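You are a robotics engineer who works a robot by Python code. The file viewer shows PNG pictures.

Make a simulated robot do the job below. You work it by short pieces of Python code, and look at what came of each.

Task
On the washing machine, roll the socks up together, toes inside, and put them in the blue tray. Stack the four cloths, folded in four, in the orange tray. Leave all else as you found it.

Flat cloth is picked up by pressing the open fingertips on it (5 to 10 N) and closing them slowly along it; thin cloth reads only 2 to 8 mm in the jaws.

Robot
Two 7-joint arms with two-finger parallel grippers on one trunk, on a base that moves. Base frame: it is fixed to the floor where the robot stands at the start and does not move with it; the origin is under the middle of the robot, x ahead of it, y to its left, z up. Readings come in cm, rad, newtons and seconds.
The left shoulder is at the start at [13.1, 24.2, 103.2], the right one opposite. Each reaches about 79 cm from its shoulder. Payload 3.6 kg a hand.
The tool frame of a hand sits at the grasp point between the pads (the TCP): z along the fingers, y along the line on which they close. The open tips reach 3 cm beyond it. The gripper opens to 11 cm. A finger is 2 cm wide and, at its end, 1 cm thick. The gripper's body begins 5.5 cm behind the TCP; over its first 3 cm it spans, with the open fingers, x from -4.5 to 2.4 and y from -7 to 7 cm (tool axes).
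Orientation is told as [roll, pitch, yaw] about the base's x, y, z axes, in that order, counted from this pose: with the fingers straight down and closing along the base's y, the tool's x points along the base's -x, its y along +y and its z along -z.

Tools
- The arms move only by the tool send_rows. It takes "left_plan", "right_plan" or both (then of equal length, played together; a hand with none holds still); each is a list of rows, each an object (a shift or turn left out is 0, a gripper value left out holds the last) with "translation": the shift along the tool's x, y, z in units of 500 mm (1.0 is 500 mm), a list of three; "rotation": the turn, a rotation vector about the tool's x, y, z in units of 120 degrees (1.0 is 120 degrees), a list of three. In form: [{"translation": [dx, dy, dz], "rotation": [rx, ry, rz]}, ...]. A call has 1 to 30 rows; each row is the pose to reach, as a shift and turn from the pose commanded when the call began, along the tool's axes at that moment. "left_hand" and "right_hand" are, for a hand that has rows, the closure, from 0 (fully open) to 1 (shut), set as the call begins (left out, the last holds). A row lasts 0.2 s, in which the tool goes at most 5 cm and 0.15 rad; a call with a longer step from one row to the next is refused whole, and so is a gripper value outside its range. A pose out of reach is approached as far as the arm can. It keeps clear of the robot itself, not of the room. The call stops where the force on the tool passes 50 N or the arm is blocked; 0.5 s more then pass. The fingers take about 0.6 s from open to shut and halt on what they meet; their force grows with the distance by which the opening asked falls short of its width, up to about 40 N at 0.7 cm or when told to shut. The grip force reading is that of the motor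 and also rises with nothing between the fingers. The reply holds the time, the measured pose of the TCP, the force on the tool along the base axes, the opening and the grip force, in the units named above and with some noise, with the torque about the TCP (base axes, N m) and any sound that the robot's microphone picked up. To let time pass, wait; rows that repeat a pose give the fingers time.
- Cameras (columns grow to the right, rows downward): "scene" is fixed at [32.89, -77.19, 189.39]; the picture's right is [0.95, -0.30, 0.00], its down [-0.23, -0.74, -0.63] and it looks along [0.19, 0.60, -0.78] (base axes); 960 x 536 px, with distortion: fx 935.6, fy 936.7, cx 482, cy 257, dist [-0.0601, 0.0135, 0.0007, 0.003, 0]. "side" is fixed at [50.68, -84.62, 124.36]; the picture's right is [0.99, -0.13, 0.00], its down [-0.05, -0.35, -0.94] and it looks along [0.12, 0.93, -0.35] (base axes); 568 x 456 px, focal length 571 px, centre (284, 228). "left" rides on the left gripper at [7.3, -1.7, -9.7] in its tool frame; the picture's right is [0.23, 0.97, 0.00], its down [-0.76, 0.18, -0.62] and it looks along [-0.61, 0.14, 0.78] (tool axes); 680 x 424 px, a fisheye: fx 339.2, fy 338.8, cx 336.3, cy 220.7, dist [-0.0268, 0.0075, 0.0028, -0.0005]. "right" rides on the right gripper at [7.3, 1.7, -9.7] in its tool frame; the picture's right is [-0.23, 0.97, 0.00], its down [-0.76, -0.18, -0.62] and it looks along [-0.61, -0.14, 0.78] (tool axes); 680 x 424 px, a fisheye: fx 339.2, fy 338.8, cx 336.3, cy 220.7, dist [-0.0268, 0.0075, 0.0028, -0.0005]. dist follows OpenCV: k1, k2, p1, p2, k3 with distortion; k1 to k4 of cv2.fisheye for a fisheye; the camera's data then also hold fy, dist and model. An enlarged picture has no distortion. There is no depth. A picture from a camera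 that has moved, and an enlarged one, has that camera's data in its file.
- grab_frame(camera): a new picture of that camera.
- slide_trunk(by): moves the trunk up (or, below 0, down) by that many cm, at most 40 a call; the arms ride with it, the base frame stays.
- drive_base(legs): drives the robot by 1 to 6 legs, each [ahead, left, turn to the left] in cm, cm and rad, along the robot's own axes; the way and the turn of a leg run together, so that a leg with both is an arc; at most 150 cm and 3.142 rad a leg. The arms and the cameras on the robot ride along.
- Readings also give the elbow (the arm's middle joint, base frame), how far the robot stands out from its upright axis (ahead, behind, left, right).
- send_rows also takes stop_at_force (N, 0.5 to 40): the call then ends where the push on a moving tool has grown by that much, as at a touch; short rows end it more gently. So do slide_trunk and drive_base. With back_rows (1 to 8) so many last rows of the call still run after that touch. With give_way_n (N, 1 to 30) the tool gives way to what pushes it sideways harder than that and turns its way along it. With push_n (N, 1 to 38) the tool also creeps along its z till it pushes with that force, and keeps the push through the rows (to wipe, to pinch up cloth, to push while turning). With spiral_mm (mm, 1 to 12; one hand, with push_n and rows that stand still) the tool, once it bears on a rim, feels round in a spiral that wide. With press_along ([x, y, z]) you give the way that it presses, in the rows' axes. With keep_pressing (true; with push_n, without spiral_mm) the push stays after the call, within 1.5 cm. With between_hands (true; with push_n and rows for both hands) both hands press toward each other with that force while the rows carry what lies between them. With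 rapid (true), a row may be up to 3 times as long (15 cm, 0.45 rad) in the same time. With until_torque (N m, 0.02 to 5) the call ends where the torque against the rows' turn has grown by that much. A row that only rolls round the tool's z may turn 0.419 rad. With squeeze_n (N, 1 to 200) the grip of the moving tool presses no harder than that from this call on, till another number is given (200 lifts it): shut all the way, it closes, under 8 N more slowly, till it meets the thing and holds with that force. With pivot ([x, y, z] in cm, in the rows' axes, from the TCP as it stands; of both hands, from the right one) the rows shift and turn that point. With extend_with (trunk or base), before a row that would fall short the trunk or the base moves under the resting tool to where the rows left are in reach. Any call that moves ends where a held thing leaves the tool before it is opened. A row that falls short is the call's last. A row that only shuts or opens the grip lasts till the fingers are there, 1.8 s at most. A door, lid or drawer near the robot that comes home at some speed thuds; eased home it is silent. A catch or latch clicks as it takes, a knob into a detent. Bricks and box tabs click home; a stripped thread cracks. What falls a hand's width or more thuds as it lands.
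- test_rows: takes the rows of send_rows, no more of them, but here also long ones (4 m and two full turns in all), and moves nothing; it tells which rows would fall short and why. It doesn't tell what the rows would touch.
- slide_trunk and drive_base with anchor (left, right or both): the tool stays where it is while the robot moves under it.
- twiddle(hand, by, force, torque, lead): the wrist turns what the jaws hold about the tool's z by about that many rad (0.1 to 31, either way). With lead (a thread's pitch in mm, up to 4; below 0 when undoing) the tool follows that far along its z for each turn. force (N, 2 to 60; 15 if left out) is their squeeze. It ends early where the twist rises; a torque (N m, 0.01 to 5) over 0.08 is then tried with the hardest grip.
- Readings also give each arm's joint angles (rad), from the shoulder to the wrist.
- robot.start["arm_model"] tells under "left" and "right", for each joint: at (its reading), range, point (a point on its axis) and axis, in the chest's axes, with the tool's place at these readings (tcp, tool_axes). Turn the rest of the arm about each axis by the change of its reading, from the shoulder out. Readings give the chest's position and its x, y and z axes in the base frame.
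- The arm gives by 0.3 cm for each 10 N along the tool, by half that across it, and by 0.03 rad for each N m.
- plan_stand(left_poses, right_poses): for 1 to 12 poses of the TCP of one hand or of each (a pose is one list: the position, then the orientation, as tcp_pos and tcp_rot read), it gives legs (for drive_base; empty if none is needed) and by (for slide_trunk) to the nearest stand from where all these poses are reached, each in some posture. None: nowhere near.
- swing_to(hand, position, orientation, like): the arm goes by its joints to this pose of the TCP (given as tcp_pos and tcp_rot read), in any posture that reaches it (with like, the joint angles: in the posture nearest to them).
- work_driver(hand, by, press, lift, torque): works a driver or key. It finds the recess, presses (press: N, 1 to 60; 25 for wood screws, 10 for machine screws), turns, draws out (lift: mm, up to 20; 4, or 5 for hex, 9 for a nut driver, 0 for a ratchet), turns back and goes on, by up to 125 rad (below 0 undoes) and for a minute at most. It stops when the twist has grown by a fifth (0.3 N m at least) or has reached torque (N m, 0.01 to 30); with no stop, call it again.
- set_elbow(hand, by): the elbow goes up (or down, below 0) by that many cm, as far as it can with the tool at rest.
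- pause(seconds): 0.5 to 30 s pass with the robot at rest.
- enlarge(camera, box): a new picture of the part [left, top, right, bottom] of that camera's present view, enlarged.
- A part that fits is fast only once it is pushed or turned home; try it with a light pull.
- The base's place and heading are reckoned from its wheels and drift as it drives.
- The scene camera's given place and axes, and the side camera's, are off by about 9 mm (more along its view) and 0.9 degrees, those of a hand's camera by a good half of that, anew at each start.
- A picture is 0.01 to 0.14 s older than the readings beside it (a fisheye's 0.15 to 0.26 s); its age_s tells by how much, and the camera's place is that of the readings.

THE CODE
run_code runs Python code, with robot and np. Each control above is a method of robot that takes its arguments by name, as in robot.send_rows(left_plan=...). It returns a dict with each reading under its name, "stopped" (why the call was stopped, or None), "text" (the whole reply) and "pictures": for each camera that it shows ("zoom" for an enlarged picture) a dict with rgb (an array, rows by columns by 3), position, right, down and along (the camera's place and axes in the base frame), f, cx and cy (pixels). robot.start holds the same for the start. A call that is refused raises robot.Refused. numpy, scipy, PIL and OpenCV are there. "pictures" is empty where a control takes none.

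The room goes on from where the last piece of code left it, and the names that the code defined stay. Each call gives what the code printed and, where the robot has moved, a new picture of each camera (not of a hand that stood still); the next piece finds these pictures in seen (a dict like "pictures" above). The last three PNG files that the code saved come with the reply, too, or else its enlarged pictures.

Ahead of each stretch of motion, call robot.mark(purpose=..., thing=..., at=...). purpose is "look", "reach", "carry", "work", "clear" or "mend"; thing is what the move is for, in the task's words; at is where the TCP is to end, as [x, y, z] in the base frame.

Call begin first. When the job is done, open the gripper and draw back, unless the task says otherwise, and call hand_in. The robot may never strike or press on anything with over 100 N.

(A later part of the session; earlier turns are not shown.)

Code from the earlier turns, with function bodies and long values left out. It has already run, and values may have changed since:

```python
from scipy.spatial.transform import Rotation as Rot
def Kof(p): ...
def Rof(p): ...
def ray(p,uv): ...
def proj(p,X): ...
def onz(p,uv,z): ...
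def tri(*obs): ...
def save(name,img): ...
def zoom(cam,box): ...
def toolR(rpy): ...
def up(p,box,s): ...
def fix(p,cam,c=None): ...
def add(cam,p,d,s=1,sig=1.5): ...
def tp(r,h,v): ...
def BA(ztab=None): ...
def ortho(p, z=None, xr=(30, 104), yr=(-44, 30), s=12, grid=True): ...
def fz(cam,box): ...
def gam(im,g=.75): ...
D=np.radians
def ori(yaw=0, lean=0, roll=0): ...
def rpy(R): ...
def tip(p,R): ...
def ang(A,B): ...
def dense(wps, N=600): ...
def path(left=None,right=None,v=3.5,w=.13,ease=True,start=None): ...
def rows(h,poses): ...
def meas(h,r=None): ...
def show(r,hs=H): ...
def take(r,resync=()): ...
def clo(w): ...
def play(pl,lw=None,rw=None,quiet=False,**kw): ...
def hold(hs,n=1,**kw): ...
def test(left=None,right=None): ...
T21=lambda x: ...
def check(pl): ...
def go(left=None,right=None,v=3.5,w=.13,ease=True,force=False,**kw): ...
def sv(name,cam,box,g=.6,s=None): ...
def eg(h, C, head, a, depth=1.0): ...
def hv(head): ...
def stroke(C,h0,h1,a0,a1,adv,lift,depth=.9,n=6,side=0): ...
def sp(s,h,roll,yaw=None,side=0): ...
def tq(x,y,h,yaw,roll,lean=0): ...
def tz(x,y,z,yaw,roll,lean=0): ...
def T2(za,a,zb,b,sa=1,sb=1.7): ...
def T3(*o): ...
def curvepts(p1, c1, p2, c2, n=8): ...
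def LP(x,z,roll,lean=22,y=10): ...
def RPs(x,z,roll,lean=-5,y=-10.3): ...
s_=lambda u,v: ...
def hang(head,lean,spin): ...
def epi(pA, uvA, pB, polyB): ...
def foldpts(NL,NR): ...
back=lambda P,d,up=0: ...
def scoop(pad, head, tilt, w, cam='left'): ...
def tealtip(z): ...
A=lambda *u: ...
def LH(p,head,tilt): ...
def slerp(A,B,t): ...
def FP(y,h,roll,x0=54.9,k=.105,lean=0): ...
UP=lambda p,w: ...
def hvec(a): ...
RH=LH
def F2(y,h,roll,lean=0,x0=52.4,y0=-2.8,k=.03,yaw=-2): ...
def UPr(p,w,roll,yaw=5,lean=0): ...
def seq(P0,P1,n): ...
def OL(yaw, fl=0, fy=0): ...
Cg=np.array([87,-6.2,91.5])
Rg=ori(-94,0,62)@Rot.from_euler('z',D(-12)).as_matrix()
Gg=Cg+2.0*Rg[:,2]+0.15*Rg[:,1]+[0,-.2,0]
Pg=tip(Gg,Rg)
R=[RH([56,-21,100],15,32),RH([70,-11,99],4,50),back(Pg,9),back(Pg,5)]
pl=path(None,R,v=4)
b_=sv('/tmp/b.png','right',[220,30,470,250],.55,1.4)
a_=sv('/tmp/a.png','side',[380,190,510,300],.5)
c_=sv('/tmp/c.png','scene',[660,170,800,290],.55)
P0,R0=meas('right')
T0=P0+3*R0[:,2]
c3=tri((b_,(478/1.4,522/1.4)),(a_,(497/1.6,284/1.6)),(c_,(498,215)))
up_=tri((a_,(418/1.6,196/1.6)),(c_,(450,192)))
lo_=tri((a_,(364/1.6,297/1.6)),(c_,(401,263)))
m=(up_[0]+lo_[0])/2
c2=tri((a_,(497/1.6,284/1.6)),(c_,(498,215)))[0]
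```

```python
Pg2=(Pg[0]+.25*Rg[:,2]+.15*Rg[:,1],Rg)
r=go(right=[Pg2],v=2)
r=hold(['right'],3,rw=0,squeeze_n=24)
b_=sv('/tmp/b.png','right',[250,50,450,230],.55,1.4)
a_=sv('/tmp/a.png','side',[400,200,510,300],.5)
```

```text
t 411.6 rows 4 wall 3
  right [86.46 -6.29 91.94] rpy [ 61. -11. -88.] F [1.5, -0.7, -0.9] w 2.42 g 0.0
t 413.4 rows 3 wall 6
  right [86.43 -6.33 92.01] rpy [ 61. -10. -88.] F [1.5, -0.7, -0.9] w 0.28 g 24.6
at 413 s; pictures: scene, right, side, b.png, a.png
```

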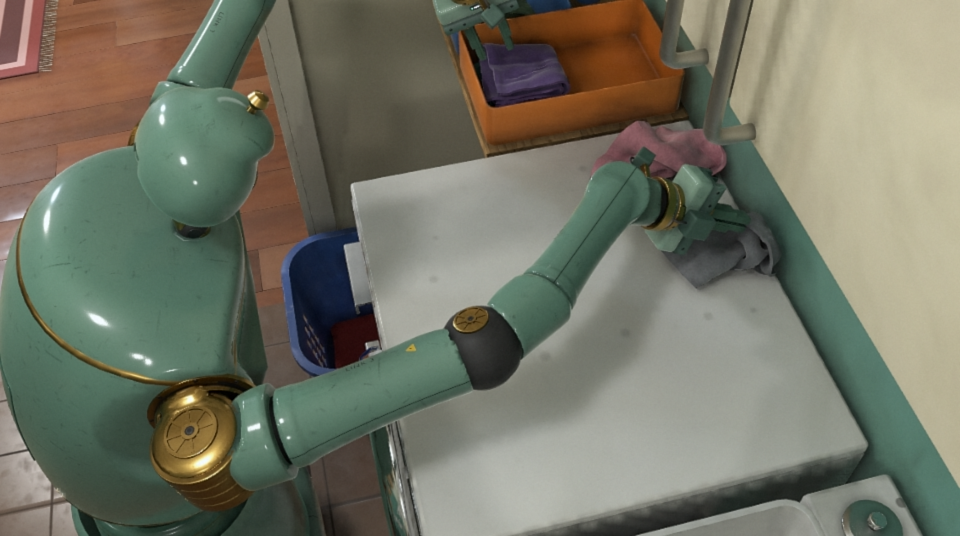

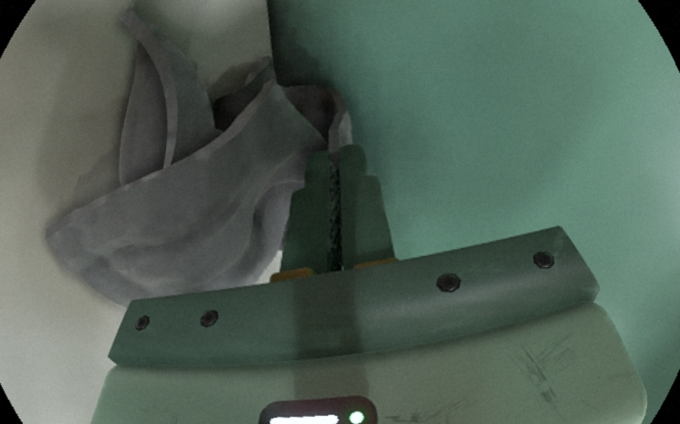

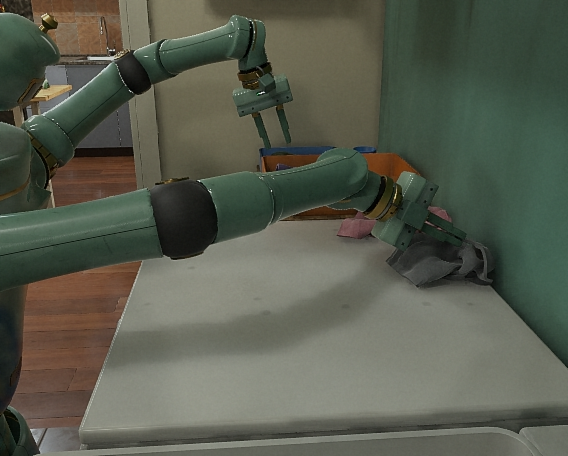

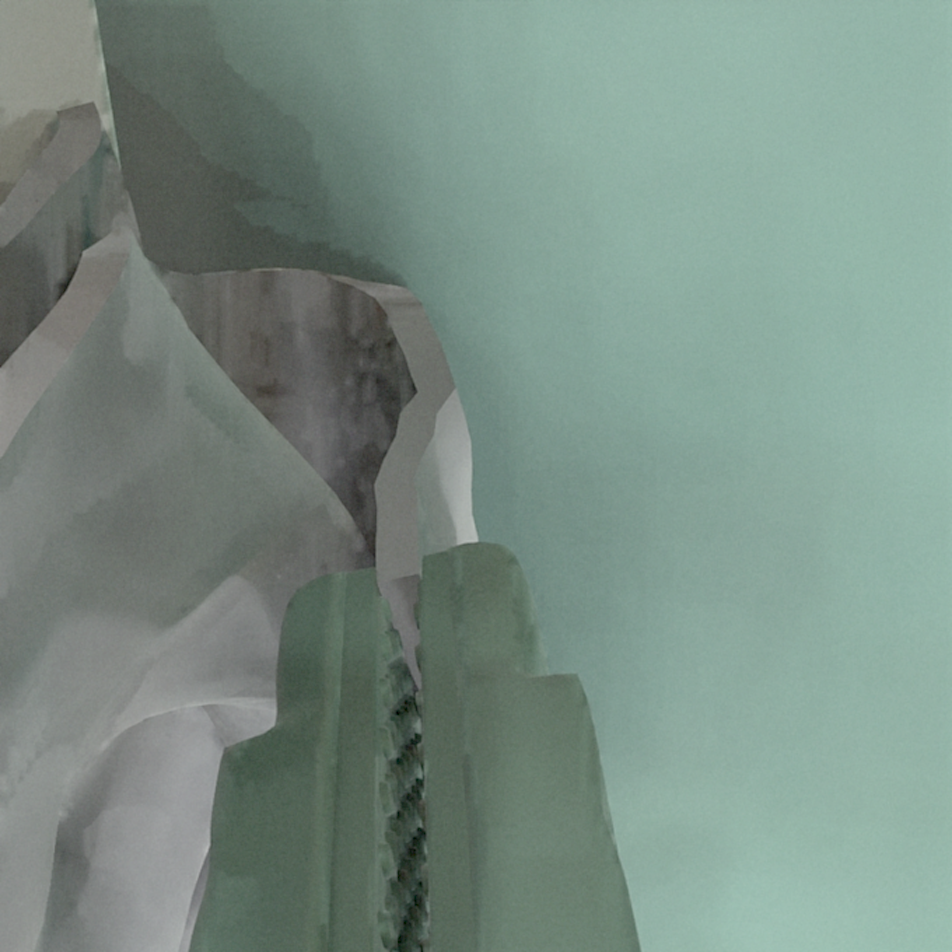

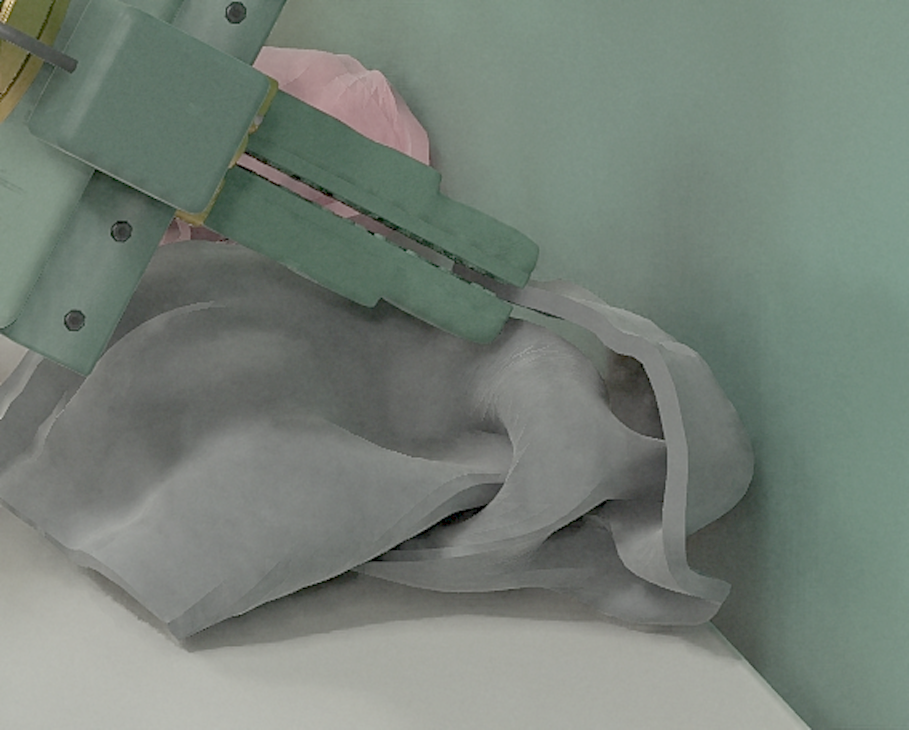

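```python
R=[tip([85.5,-7,96.5],slerp(Rg,ori(-90,0,62),.5)),RH([77,-7,106.5],8,62),RH([65,-5,115.5],24,62),RH([57,-3,119.5],38,62)]
pl=path(None,R,v=3); print(len(pl['right']),check(pl))
robot.mark(purpose='carry',thing='gray cloth',at=R[-1][0].round(1).tolist())
r=go(right=R,v=3)
a_=sv('/tmp/a.png','side',[160,30,360,290],.5)
c_=sv('/tmp/c.png','scene',[400,60,660,330],.55)
```

```text
16 None
t 417.1 rows 16 wall 11
  right [ 54.86  -4.58 120.84] rpy [ 62.   0. -52.] F [0.9, 0.2, 0.8] w 0.25 g 24.5
at 418 s; pictures: scene, right, side, a.png, c.png
```

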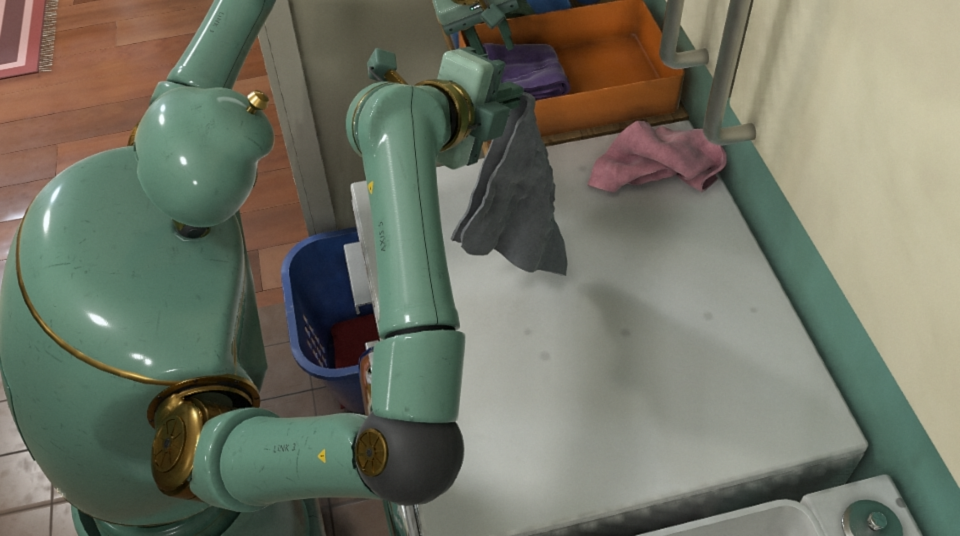

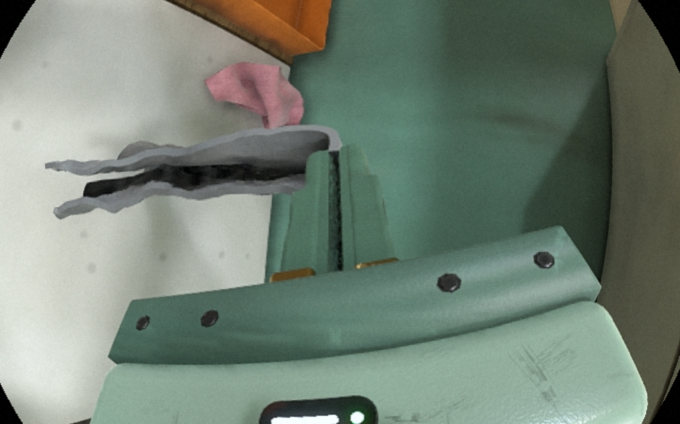

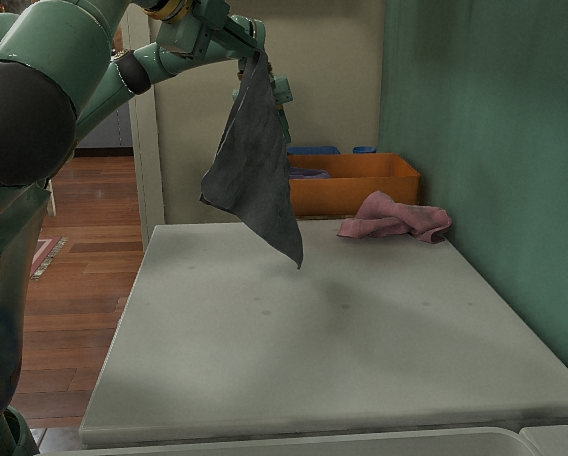

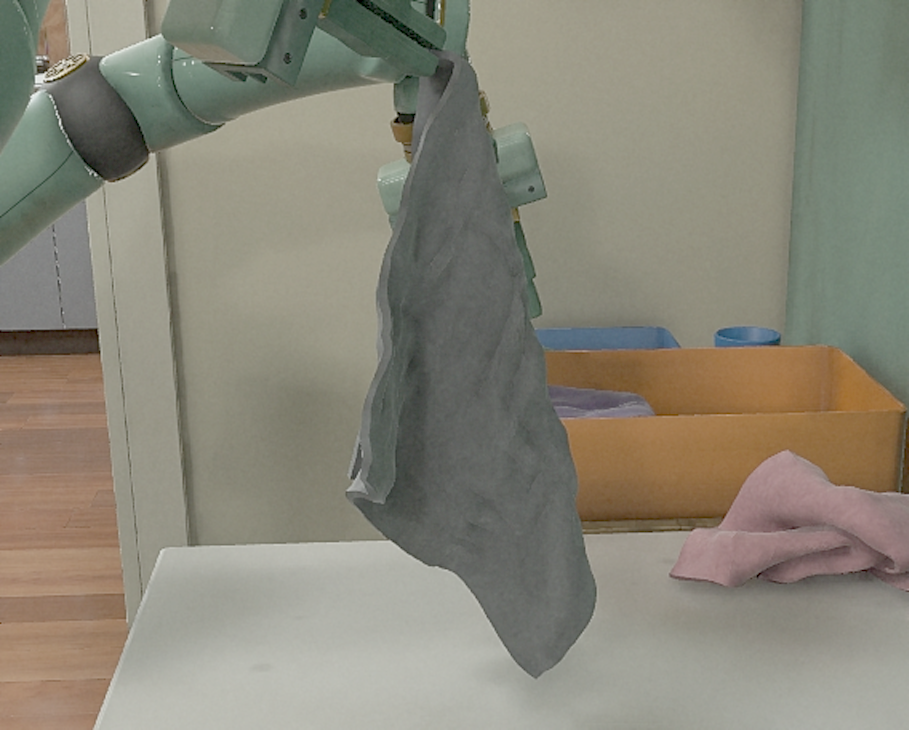

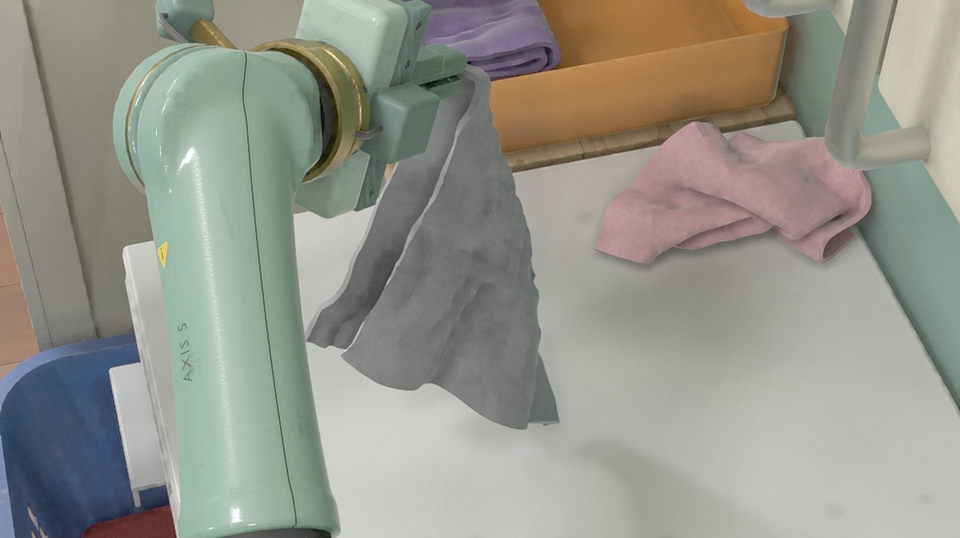

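```python
a_=sv('/tmp/a.png','side',[180,150,320,280],.45)
c_=sv('/tmp/c.png','scene',[430,190,590,290],.5)
b_=sv('/tmp/b.png','right',[20,100,200,260],.5,1.3)
```

```text
at 422 s; pictures: a.png, c.png, b.png
```

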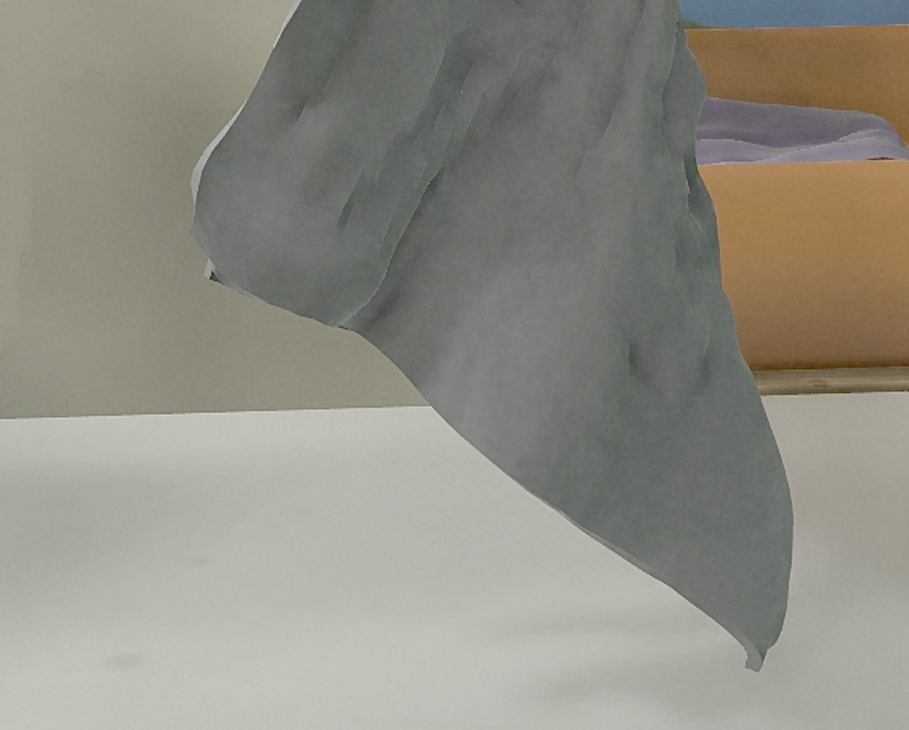

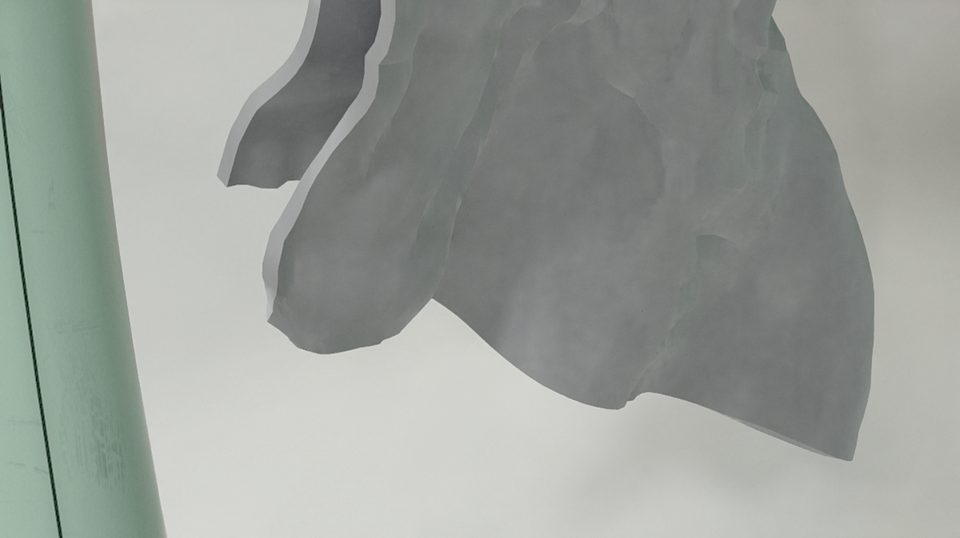

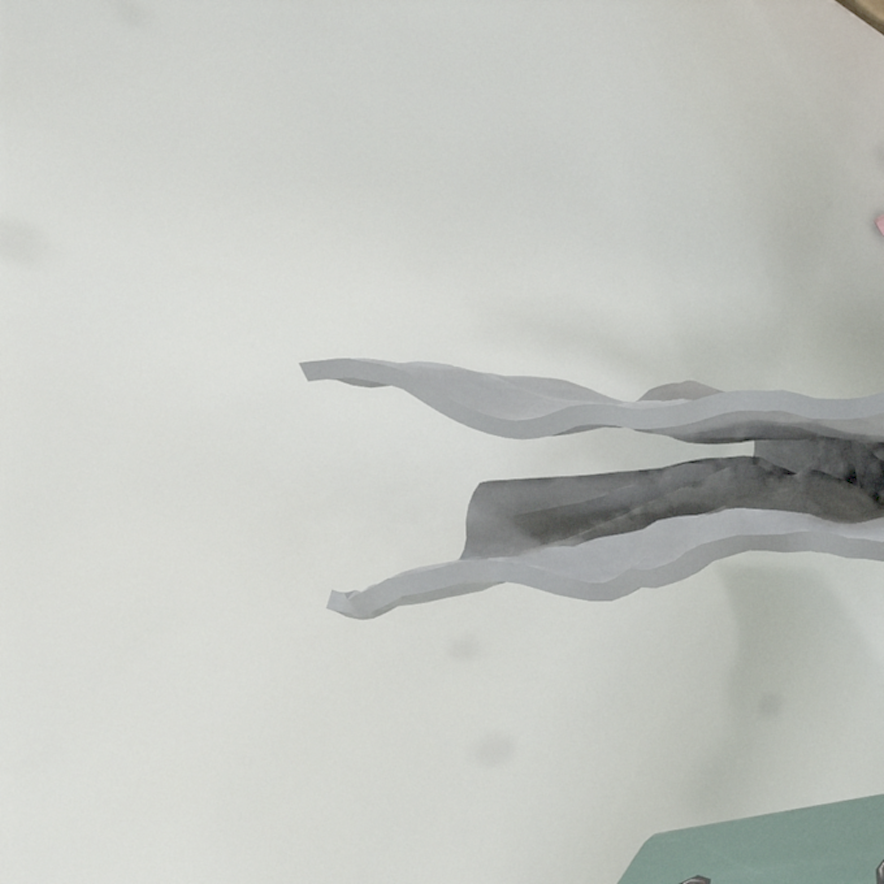

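```python
print('left corner',tri((c_,(222,182)),(b_,(304/1.3,372/1.3))))
print('right corner',tri((c_,(271,320)),(b_,(330/1.3,601/1.3)),(a_,(210/1.6,275/1.6))))
Rh=[RH([60,0,119.5],18,62),RH([63,2,119.5],-4,62),RH([63.5,2.5,119.5],-8,62)]
Rl=ori(-28,66,0)
Lh=[tip([58,24,101],ori(50,22,-12)),tip([52.5,15,101.5],ori(5,46,-4)),tip([51.5,9.5,101],Rl)]
pl=path(Lh,Rh,v=3.5); print(len(pl['left']),check(pl))
```

```text
left corner (array([49.83, -2.4 , 98.94]), array([0.24, 0.24]))
right corner (array([49.76, -7.42, 99.39]), array([0.35, 0.2 , 0.38]))
18 left hand would fall short: row 17, 18 (row 17: joint 4 at its end (1 is at the shoulder); short by 0.9 cm and 0.122 rad; the last pose is in reach with the trunk moved by -10.0 cm; with extend_with the robot looks for a place from which the rows are in reach)
at 425 s; pictures: scene, side
```

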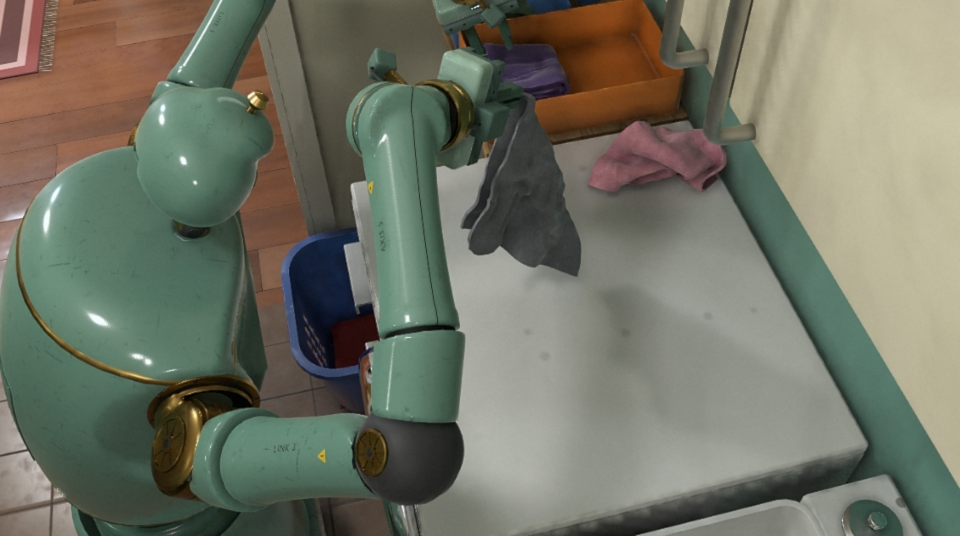

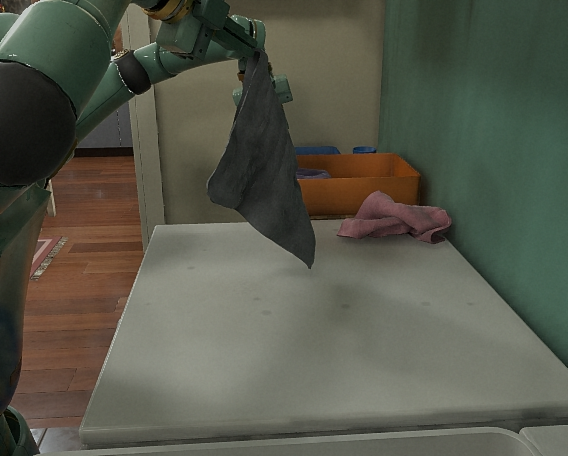

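```python
Rh=[RH([60,0,119.3],20,62),RH([62.8,1.8,118.3],-3,62),RH([63.5,2.3,116.3],-10,62)]
Rl=ori(-45,64,0)
Lh=[tip([59,26,100.5],ori(45,24,-8)),tip([55,19,100],ori(-5,46,-2)),tip([54,13.6,99.3],Rl)]
pl=path(Lh,Rh,v=3.5,w=.14); t=check(pl); print(len(pl['left']),t)
if not t:
    robot.mark(purpose='reach',thing='gray cloth',at=[57.5,10,97])
    r=play(pl,lw=2.6)
    a_=sv('/tmp/a.png','side',[180,130,340,290],.45)
    c_=sv('/tmp/c.png','scene',[440,100,640,290],.5)
```

```text
19 None
t 430.5 rows 19 wall 11
  left [ 52.21  15.56 100.63] rpy [  0. -64. -45.] F [-0.3, 0.5, -0.2] w 2.54 g 0.1
  right [ 60.86   2.77 117.57] rpy [  62.    0. -100.] F [1.6, -0.7, -1.3] w 0.25 g 25.4
at 431 s; pictures: scene, right, left, side, a.png, c.png
```

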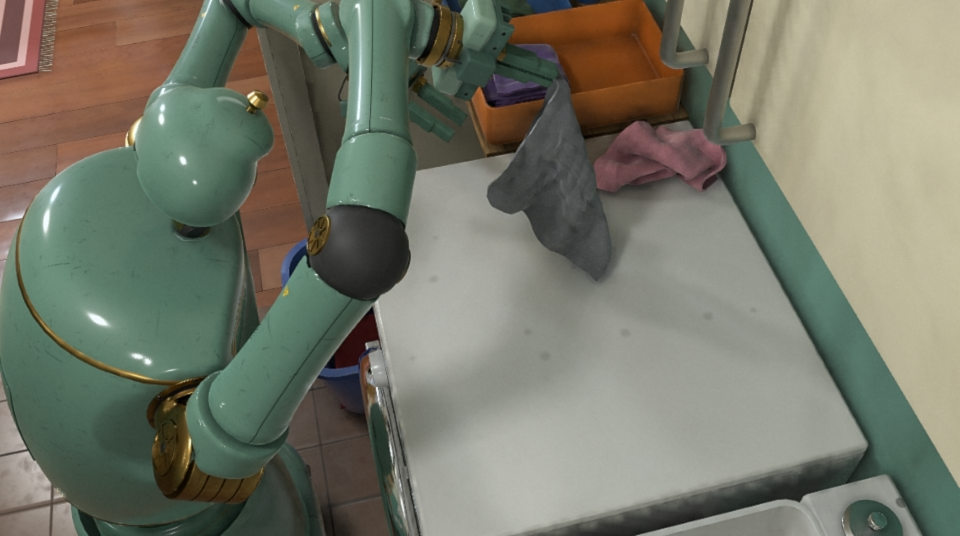

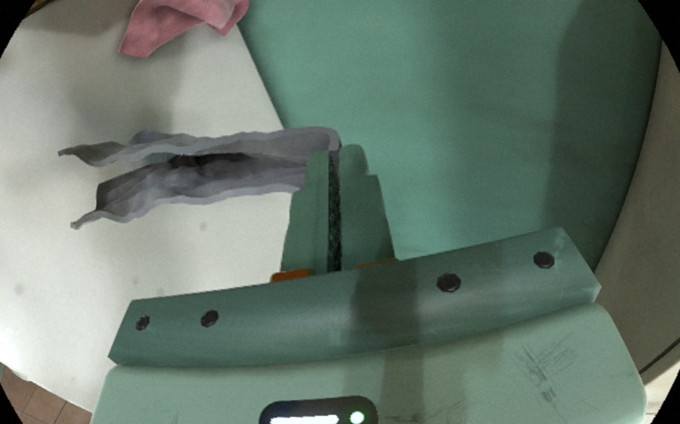

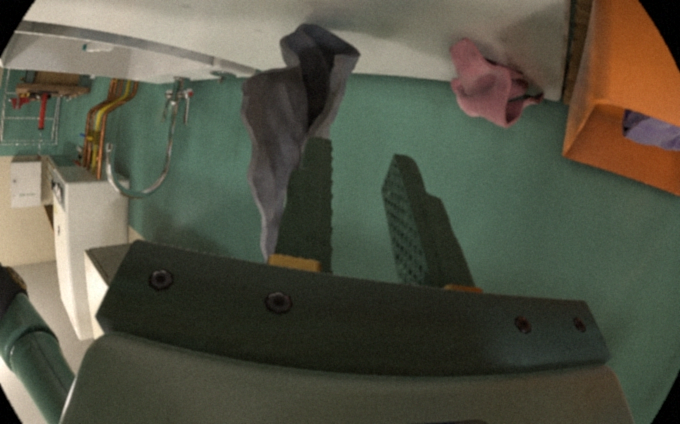

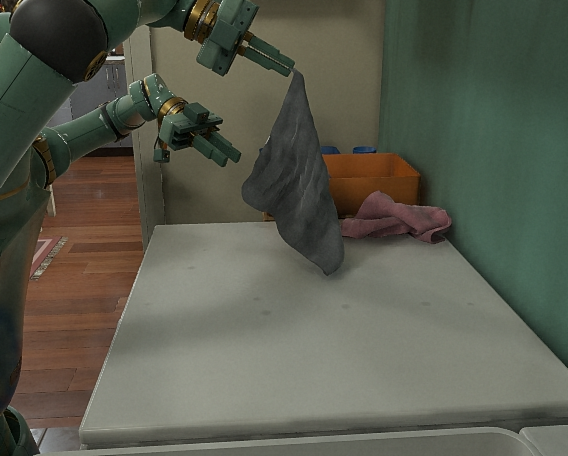

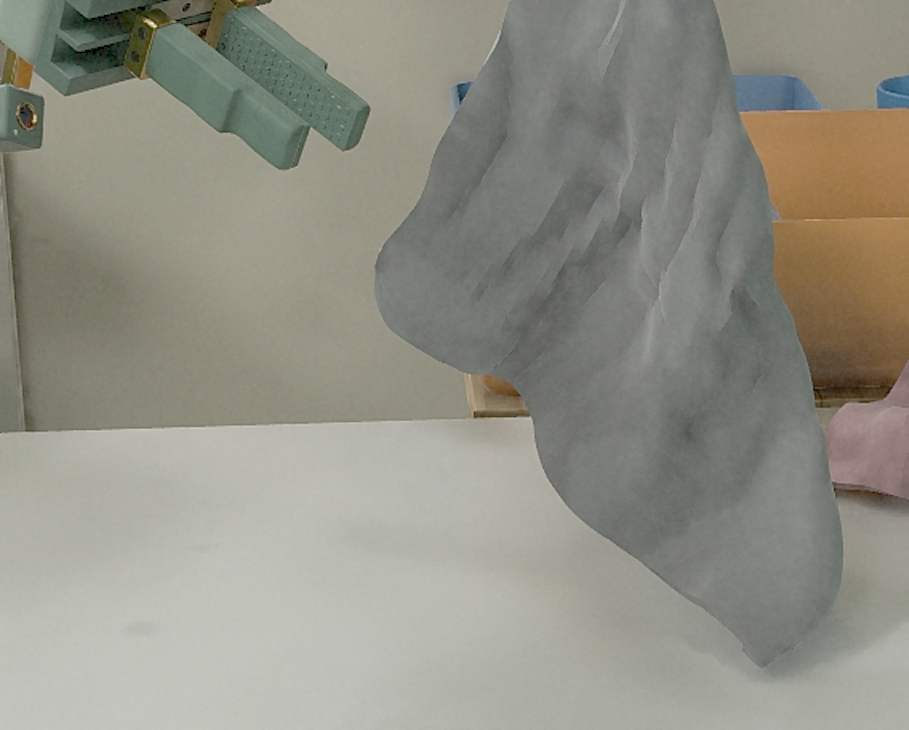

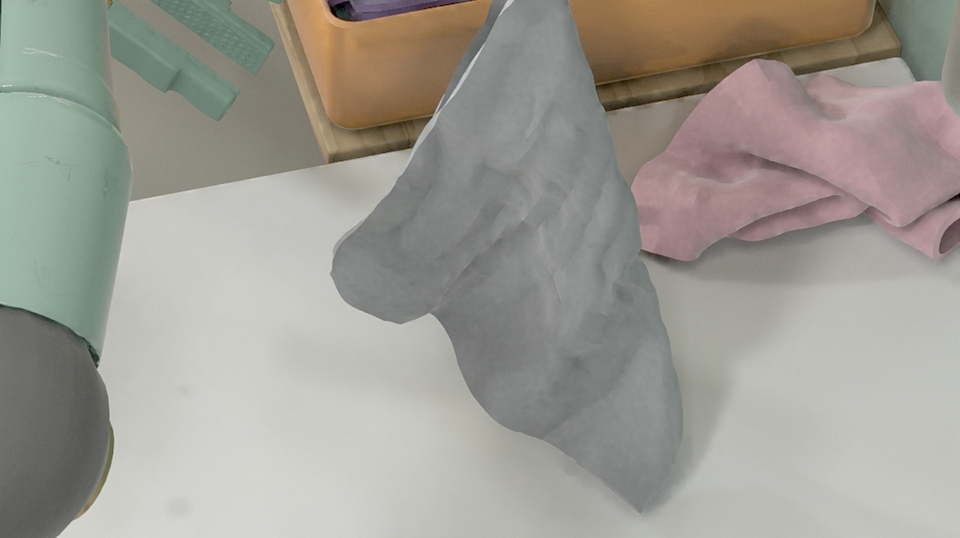

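```python
import time
def cornerpx():
    im=robot.grab_frame(camera='right')['pictures']['right']['rgb'].astype(float)
    sub=im[125:185,30:130].mean(2); m=sub<np.median(sub)-18
    ys,xs=np.nonzero(m); i=xs.argmin(); return xs[i]+30,ys[i]+125
for i in range(5): print(cornerpx())
b_=sv('/tmp/b.png','right',[20,100,200,260],.5,1.3)
l_=sv('/tmp/a.png','left',[230,10,410,170],.45,1.3)
```

```text
(np.int64(58), np.int64(150))
(np.int64(58), np.int64(150))
(np.int64(58), np.int64(150))
(np.int64(58), np.int64(150))
(np.int64(58), np.int64(150))
at 432 s; pictures: b.png, a.png
```

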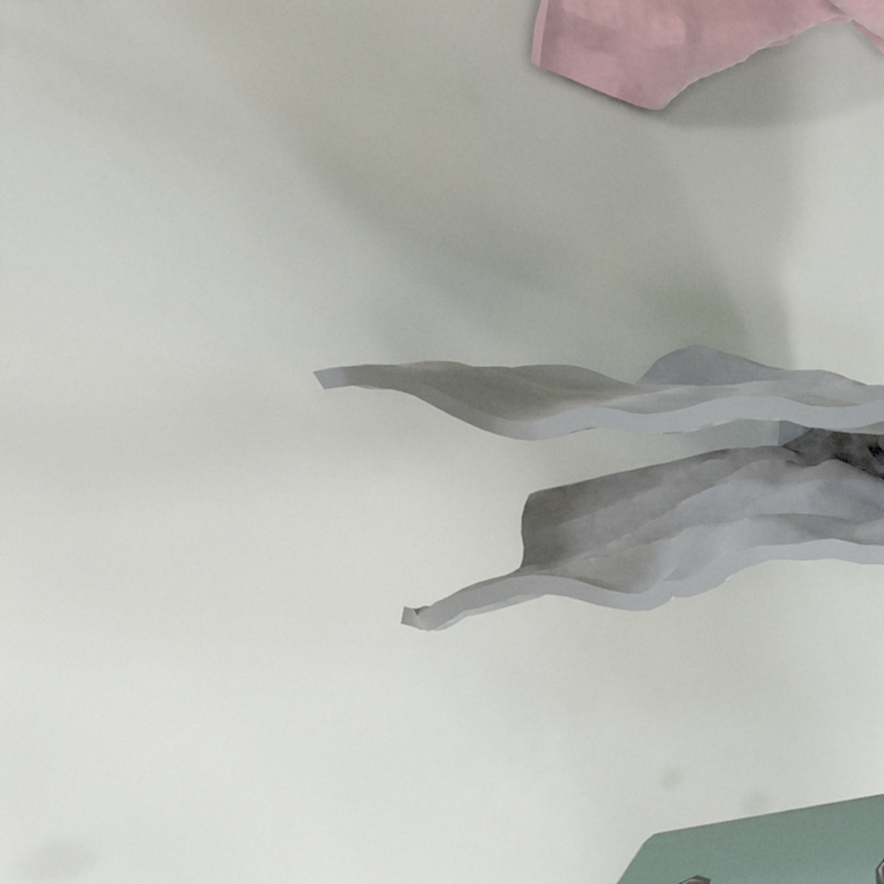

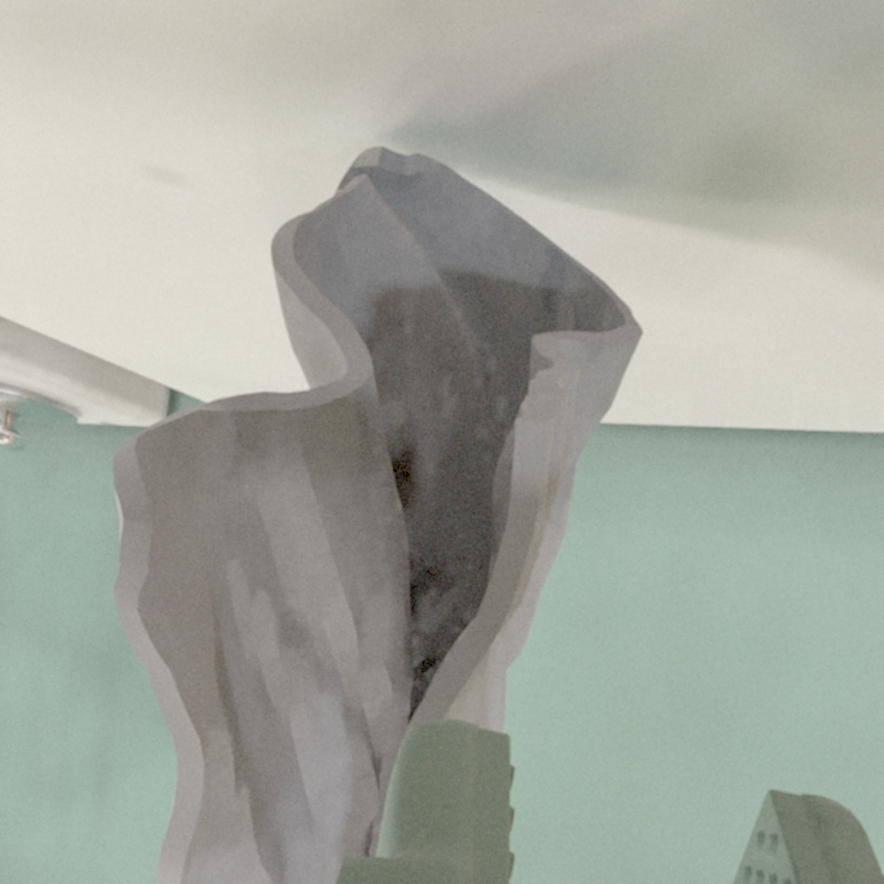

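```python
k=1.3
Cc=tri((b_,(319/k,379/k)),(l_,(540/k,343/k))); print(Cc)
h1=curvepts(b_,np.array([(319,379),(385,374),(440,395),(490,425),(530,432),(600,413),(680,420)])/k,l_,np.array([(540,343),(530,400),(510,470),(512,540),(490,615),(450,680),(420,720)])/k,8); print(h1)
print('hem2 bend',tri((b_,(695/k,348/k)),(l_,(635/k,328/k))))
print('right corner',tri((b_,(405/k,615/k)),(l_,(205/k,403/k))),tri((b_,(405/k,615/k)),(l_,(125/k,455/k))))
```

```text
(array([59.24,  7.25, 92.67]), array([0.35, 0.35]))
[[58.81  7.69 95.55  0.48]
 [59.56  7.14 95.43  0.67]
 [60.16  6.43 95.29  0.43]
 [60.73  5.46 94.63  0.  ]
 [60.58  5.11 97.31  0.  ]
 [62.54  3.79 94.19  0.  ]
 [63.55  3.12 94.62  0.09]
 [64.73  2.02 94.4   0.04]]
hem2 bend (array([68.72,  1.49, 89.06]), array([0.53, 0.53]))
right corner (array([56.05,  2.85, 94.44]), array([0.19, 0.19])) (array([55.52,  2.8 , 95.44]), array([0.39, 0.39]))
at 432 s; pictures: none, as the robot has not moved
```

```python
Cc=tri((b_,(319/k,379/k)),(l_,(508/k,470/k))); print(Cc)
print('h1',tri((b_,(385/k,374/k)),(l_,(508/k,560/k))),tri((b_,(520/k,432/k)),(l_,(425/k,715/k))))
print('h2',tri((b_,(440/k,365/k)),(l_,(530/k,400/k))),tri((b_,(560/k,368/k)),(l_,(540/k,345/k))),tri((b_,(640/k,385/k)),(l_,(540/k,345/k))))
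l2=sv('/tmp/a.png','left',[300,50,370,150],.42,1.3)
b2=sv('/tmp/b.png','right',[45,125,135,185],.5,1.3)
```

```text
(array([58.88,  7.47, 94.58]), array([0.38, 0.38]))
h1 (array([59.67,  7.05, 95.71]), array([0.35, 0.35])) (array([60.16,  5.2 , 98.27]), array([0.19, 0.19]))
h2 (array([61.11,  5.96, 92.98]), array([0.65, 0.65])) (array([63.71,  3.79, 91.25]), array([0.83, 0.83])) (array([65.52,  1.96, 90.56]), array([0.7, 0.7]))
at 432 s; pictures: a.png, b.png
```

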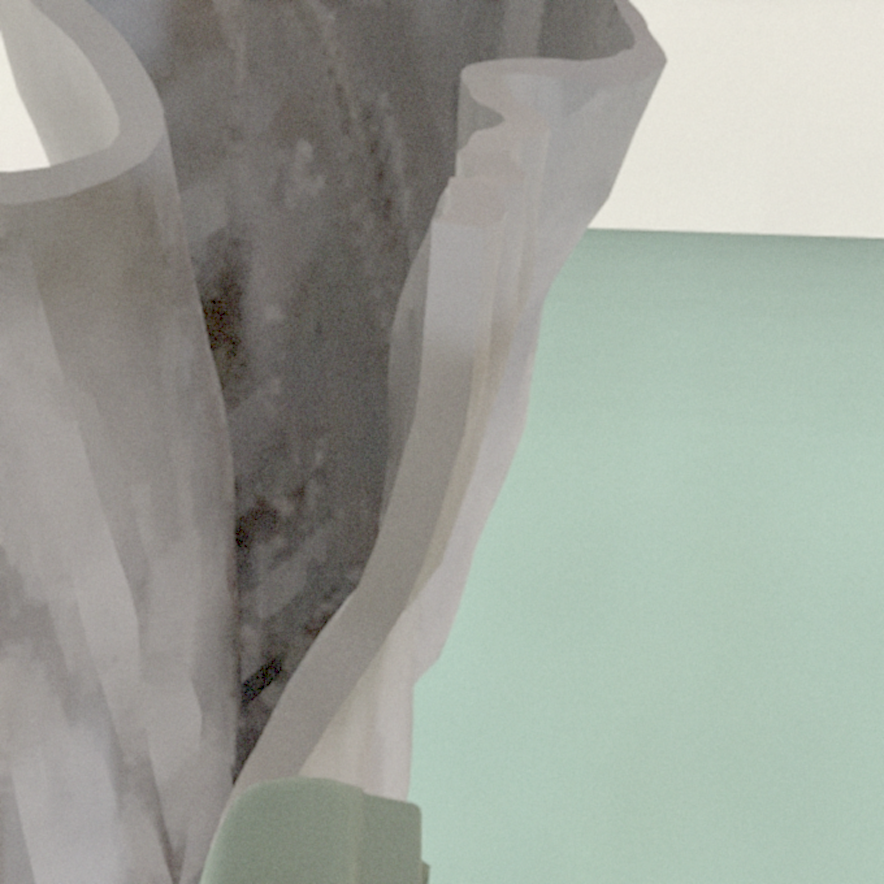

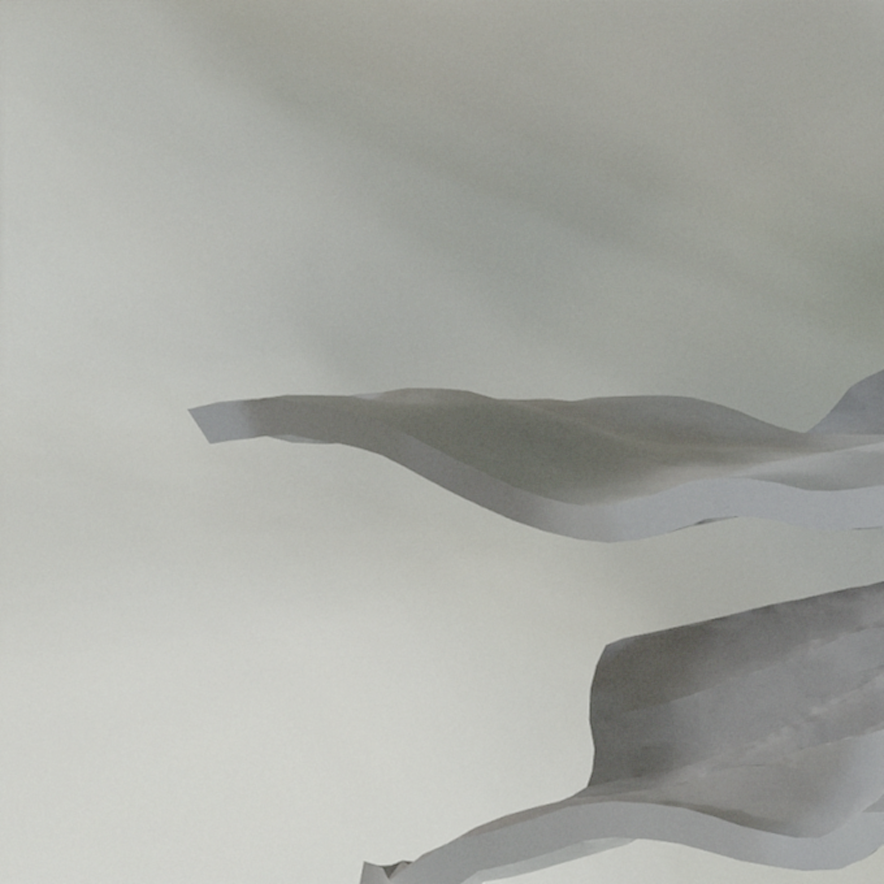

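```python
Cc,e=tri((b2,(200/k,425/k)),(l2,(465/k,222/k))); print(Cc,e)
bis=np.array([.71,-.64,.27]); bis/=np.linalg.norm(bis)
Rl=ori(-44,74,0)
Gl=Cc+1.9*bis
Pl=tip(Gl,Rl); print(Gl,check(path([back(Pl,4.2),Pl])))
robot.mark(purpose='reach',thing='gray cloth',at=Pl[0].round(1).tolist())
r=go(left=[back(Pl,4.2)],v=2.5)
l2=sv('/tmp/a.png','left',[280,50,440,210],.42,1.3)
b2=sv('/tmp/b.png','right',[5,100,165,220],.5,1.3)
a_=sv('/tmp/c.png','side',[180,130,340,290],.45)
```

```text
[59.09  7.44 93.77] [0.26 0.26]
[60.45  6.21 94.29] None
t 433.6 rows 4 wall 3
  left [55.51 11.05 96.24] rpy [ -1. -74. -44.] F [-0.7, 0.5, -0.5] w 2.54 g 0.1
at 434 s; pictures: scene, left, side, a.png, b.png, c.png
```

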